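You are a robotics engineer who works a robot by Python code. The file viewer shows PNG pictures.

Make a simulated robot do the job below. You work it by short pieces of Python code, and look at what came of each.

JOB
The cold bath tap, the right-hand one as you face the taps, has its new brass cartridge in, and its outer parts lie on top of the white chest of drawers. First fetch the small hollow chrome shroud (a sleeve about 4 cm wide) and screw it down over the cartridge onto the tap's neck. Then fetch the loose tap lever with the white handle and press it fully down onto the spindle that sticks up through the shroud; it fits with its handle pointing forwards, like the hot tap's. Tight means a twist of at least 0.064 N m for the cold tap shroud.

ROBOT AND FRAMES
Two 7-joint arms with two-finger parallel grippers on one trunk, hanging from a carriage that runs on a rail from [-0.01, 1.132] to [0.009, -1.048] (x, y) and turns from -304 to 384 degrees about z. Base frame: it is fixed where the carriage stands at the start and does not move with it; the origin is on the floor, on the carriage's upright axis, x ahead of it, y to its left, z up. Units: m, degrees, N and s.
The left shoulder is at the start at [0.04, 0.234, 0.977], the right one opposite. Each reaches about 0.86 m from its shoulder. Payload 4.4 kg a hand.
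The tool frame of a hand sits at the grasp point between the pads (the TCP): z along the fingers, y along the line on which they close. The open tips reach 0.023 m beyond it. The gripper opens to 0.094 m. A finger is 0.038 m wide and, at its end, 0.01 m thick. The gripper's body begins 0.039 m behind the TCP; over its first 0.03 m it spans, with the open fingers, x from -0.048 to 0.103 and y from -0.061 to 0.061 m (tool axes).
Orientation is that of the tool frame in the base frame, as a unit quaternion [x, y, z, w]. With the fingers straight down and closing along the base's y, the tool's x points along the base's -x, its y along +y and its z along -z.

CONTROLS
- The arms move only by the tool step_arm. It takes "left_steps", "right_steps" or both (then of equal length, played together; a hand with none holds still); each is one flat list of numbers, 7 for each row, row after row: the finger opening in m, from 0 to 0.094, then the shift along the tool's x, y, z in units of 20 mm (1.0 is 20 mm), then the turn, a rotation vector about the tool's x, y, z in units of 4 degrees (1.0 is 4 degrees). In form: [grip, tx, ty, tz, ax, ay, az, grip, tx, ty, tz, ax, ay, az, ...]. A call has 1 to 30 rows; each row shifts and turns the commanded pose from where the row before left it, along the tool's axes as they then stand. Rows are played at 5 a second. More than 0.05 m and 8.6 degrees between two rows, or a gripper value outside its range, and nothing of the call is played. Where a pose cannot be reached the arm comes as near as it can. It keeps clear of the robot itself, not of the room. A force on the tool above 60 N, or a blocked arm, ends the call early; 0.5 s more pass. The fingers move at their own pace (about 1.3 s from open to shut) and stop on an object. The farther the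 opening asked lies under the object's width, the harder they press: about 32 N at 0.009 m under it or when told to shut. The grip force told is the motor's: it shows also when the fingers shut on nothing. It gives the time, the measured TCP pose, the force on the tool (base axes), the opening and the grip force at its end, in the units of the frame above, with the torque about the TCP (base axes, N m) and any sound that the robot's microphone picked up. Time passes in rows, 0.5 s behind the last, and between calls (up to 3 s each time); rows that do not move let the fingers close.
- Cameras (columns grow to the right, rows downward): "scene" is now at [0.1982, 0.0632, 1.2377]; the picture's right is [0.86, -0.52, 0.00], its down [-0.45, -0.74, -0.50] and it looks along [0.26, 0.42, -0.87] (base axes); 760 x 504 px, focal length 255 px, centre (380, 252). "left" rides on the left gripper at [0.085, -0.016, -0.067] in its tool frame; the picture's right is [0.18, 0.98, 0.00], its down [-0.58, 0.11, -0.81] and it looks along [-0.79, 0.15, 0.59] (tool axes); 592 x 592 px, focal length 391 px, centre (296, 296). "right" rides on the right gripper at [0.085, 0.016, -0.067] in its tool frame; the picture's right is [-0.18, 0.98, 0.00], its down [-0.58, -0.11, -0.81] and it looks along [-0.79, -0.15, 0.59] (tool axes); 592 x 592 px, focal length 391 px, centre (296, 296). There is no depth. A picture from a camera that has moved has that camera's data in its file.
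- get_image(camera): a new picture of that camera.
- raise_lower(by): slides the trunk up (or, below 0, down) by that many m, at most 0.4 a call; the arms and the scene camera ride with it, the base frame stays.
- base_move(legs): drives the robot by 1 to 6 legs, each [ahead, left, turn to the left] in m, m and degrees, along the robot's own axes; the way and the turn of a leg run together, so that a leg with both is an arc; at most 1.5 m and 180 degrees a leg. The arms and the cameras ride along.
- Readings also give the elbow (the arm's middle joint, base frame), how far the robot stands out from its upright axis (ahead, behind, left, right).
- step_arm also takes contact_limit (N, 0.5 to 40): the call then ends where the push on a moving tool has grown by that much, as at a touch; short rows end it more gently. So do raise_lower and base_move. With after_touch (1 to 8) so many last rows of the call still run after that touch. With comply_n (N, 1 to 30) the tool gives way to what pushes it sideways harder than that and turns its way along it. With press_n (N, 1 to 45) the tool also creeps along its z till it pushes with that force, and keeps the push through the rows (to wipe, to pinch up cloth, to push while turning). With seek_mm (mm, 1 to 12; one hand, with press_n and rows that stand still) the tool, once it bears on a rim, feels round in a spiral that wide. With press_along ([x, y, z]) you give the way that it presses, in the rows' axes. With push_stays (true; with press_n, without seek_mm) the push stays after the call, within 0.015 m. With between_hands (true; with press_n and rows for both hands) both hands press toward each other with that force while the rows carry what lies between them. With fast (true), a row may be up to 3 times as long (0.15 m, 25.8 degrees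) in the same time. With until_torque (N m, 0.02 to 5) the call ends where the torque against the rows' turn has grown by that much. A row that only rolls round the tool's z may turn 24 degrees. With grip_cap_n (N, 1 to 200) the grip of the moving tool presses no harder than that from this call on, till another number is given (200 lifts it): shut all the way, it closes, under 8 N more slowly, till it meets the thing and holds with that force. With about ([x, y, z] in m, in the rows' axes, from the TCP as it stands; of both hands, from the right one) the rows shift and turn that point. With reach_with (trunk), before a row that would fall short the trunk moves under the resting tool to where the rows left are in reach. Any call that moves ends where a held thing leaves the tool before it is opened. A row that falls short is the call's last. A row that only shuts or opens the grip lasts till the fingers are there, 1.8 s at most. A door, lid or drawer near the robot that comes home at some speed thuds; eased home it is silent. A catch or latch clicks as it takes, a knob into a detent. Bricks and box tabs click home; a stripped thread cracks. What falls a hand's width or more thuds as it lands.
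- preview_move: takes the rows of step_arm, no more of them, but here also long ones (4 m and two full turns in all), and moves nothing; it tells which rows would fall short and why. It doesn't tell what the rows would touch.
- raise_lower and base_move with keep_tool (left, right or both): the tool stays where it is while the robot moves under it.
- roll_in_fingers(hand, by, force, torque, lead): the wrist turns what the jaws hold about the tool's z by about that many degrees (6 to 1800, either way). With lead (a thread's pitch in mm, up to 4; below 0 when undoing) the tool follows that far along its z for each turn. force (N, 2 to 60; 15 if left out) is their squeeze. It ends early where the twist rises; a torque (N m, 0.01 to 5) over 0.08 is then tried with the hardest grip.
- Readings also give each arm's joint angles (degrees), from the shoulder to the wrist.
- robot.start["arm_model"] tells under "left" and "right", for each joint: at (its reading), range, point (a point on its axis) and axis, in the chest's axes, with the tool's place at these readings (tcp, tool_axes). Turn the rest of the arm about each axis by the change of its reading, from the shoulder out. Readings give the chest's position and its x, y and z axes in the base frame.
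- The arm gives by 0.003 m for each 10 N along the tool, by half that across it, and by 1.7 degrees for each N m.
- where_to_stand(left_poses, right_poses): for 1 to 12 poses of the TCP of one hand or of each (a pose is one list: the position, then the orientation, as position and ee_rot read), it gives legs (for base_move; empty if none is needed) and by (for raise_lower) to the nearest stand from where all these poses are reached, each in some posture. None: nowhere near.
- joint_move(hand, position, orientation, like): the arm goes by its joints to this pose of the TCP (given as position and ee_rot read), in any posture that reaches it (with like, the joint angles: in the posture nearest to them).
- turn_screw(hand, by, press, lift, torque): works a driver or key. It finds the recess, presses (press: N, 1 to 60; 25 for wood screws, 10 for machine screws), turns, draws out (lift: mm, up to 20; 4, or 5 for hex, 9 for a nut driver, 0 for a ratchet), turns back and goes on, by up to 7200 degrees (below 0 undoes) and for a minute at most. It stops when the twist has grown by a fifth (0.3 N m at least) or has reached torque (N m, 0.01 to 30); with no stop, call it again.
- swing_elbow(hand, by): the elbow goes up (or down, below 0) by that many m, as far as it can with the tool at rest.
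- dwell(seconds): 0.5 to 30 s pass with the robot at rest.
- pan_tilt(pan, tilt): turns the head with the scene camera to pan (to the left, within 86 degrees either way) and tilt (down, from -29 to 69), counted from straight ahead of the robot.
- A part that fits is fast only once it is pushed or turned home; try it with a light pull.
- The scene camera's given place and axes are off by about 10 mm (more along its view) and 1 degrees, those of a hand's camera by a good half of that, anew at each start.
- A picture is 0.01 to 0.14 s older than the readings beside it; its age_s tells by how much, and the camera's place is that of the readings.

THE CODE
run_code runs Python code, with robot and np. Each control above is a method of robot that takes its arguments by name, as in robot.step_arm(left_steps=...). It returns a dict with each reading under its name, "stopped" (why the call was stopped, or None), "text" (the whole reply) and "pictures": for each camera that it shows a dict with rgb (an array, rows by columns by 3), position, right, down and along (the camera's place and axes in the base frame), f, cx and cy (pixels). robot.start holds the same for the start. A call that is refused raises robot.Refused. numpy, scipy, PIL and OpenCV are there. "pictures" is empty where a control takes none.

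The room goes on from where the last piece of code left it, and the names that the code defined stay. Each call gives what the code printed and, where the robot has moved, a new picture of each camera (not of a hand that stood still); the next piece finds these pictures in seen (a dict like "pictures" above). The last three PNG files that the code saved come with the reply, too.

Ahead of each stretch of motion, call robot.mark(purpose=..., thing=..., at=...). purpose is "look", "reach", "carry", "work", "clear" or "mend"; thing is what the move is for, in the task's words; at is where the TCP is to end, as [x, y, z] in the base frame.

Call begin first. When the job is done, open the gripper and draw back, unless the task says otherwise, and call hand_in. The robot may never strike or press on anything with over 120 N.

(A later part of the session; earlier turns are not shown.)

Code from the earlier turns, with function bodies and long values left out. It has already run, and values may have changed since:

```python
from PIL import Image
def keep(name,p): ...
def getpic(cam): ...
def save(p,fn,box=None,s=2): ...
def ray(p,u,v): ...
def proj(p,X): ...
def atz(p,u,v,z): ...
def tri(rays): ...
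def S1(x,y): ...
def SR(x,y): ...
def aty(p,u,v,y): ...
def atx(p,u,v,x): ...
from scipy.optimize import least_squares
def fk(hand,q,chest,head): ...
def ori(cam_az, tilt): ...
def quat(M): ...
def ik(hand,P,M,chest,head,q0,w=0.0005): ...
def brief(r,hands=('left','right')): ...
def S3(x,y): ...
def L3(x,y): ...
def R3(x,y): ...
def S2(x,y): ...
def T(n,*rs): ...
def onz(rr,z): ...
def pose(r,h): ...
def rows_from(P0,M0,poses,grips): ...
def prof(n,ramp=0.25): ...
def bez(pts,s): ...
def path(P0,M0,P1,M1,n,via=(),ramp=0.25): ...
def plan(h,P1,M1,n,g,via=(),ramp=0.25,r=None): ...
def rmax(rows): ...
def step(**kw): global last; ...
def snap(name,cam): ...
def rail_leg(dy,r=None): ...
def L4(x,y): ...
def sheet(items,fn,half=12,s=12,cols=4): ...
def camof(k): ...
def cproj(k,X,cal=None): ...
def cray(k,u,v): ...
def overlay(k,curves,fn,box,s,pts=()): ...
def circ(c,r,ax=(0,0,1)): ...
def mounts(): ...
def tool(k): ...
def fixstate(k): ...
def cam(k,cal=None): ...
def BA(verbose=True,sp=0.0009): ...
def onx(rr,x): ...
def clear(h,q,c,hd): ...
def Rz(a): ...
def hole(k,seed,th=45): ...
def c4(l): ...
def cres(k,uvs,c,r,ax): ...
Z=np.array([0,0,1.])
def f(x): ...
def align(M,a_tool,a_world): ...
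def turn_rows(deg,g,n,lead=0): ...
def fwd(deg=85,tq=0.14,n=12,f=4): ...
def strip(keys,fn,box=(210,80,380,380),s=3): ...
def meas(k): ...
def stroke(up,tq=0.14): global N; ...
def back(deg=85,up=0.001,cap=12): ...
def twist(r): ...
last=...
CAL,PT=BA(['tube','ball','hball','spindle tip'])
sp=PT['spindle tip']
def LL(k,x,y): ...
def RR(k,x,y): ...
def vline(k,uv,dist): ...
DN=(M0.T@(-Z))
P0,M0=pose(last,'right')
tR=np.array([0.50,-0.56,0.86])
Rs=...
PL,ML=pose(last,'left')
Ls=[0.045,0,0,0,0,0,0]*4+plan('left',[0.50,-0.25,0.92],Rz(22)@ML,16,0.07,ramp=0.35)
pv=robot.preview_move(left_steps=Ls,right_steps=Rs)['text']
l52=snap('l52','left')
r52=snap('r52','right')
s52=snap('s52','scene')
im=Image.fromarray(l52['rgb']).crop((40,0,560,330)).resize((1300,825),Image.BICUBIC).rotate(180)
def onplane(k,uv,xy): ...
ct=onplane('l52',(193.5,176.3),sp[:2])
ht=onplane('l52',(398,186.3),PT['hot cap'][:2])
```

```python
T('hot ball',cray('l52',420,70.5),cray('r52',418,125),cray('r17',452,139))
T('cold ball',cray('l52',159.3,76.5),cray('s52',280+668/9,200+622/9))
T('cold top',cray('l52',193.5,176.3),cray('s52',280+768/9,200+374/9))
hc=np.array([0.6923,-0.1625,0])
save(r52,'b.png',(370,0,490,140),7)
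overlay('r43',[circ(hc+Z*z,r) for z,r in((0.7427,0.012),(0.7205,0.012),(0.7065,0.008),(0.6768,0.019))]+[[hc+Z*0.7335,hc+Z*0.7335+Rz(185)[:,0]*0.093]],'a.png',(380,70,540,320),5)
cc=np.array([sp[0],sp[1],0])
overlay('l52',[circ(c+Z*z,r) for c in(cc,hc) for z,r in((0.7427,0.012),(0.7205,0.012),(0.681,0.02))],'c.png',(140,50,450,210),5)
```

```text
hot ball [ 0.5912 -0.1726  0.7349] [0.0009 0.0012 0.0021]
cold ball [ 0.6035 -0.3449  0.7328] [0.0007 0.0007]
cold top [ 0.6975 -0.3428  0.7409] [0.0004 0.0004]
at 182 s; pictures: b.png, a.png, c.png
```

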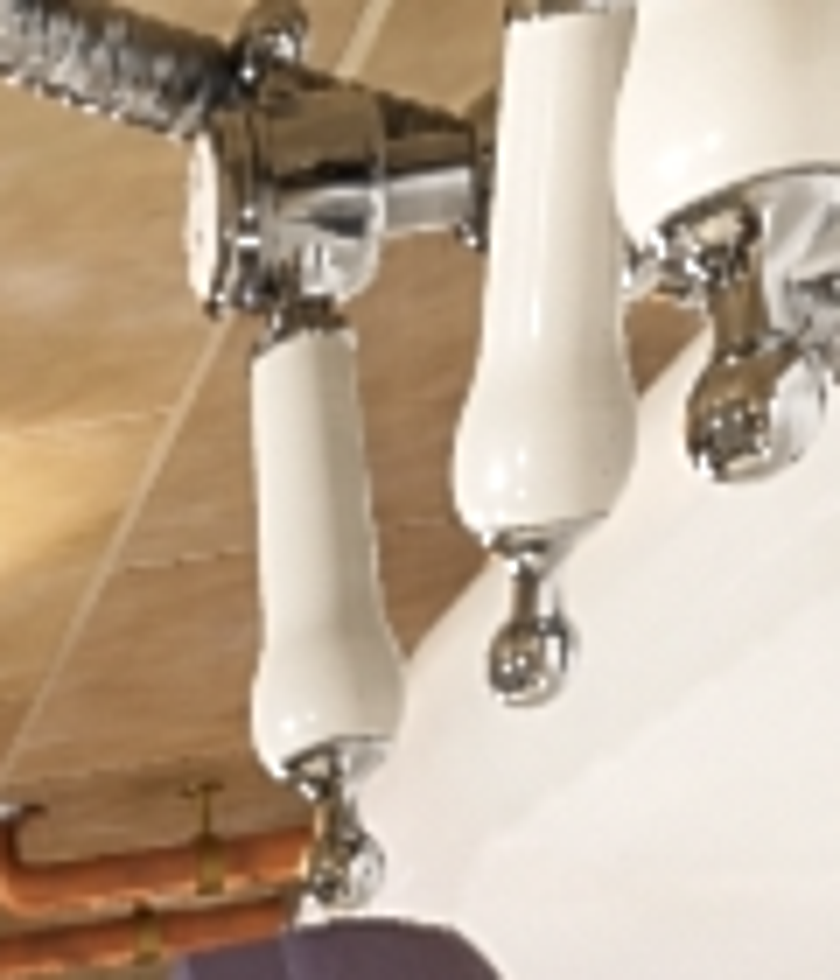

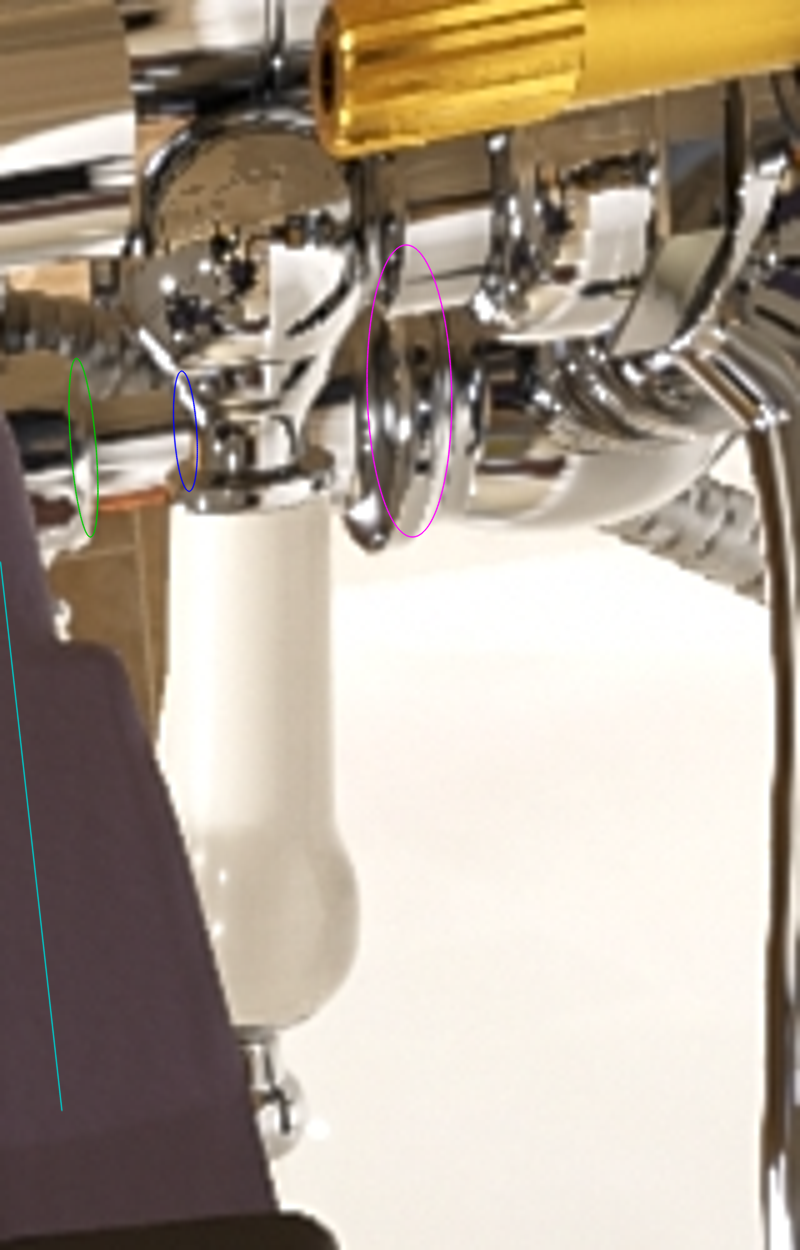

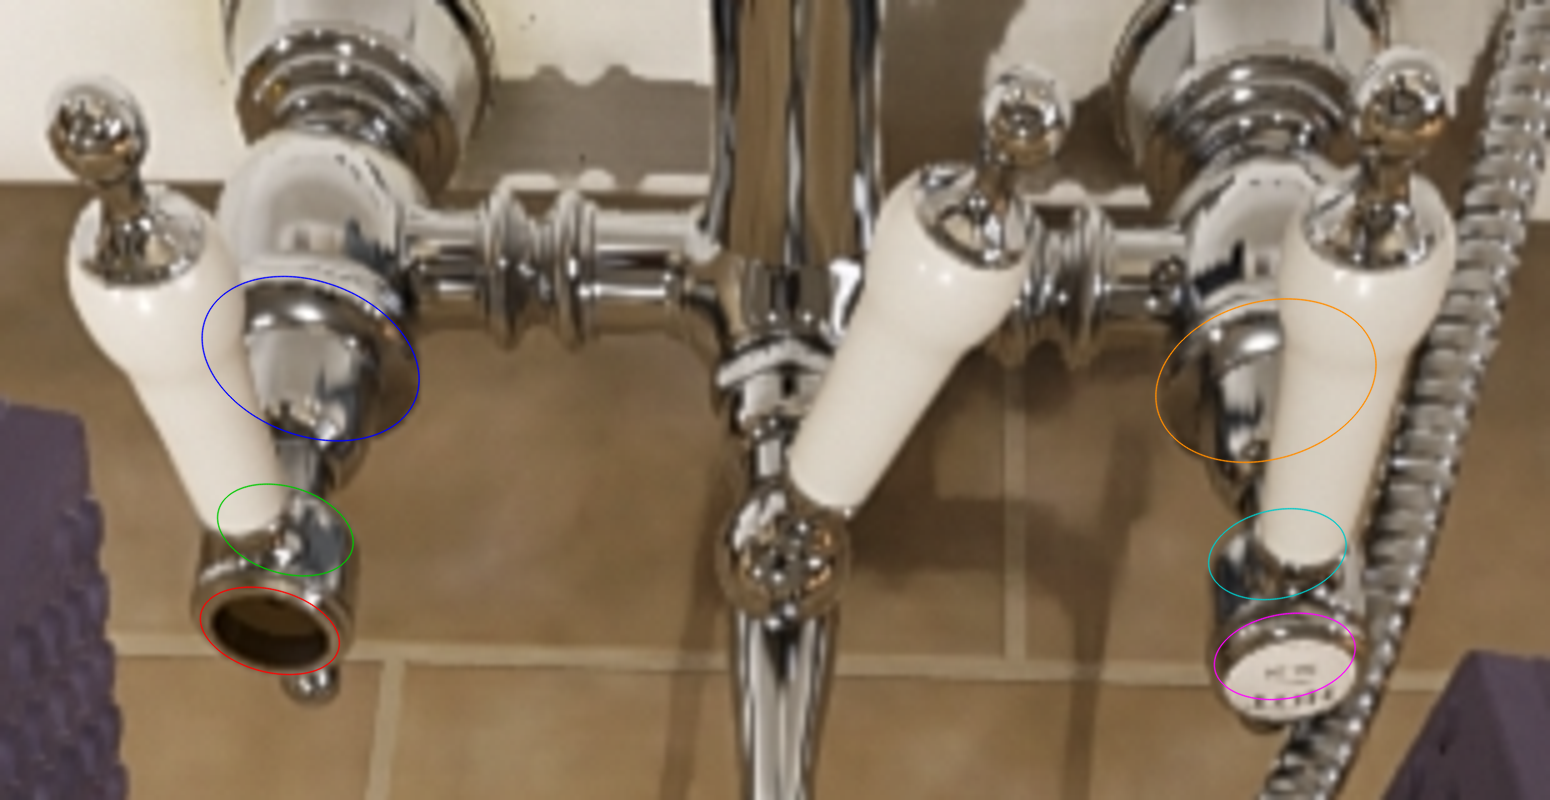

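Request:
hand_in()

```text
Handed in.
```

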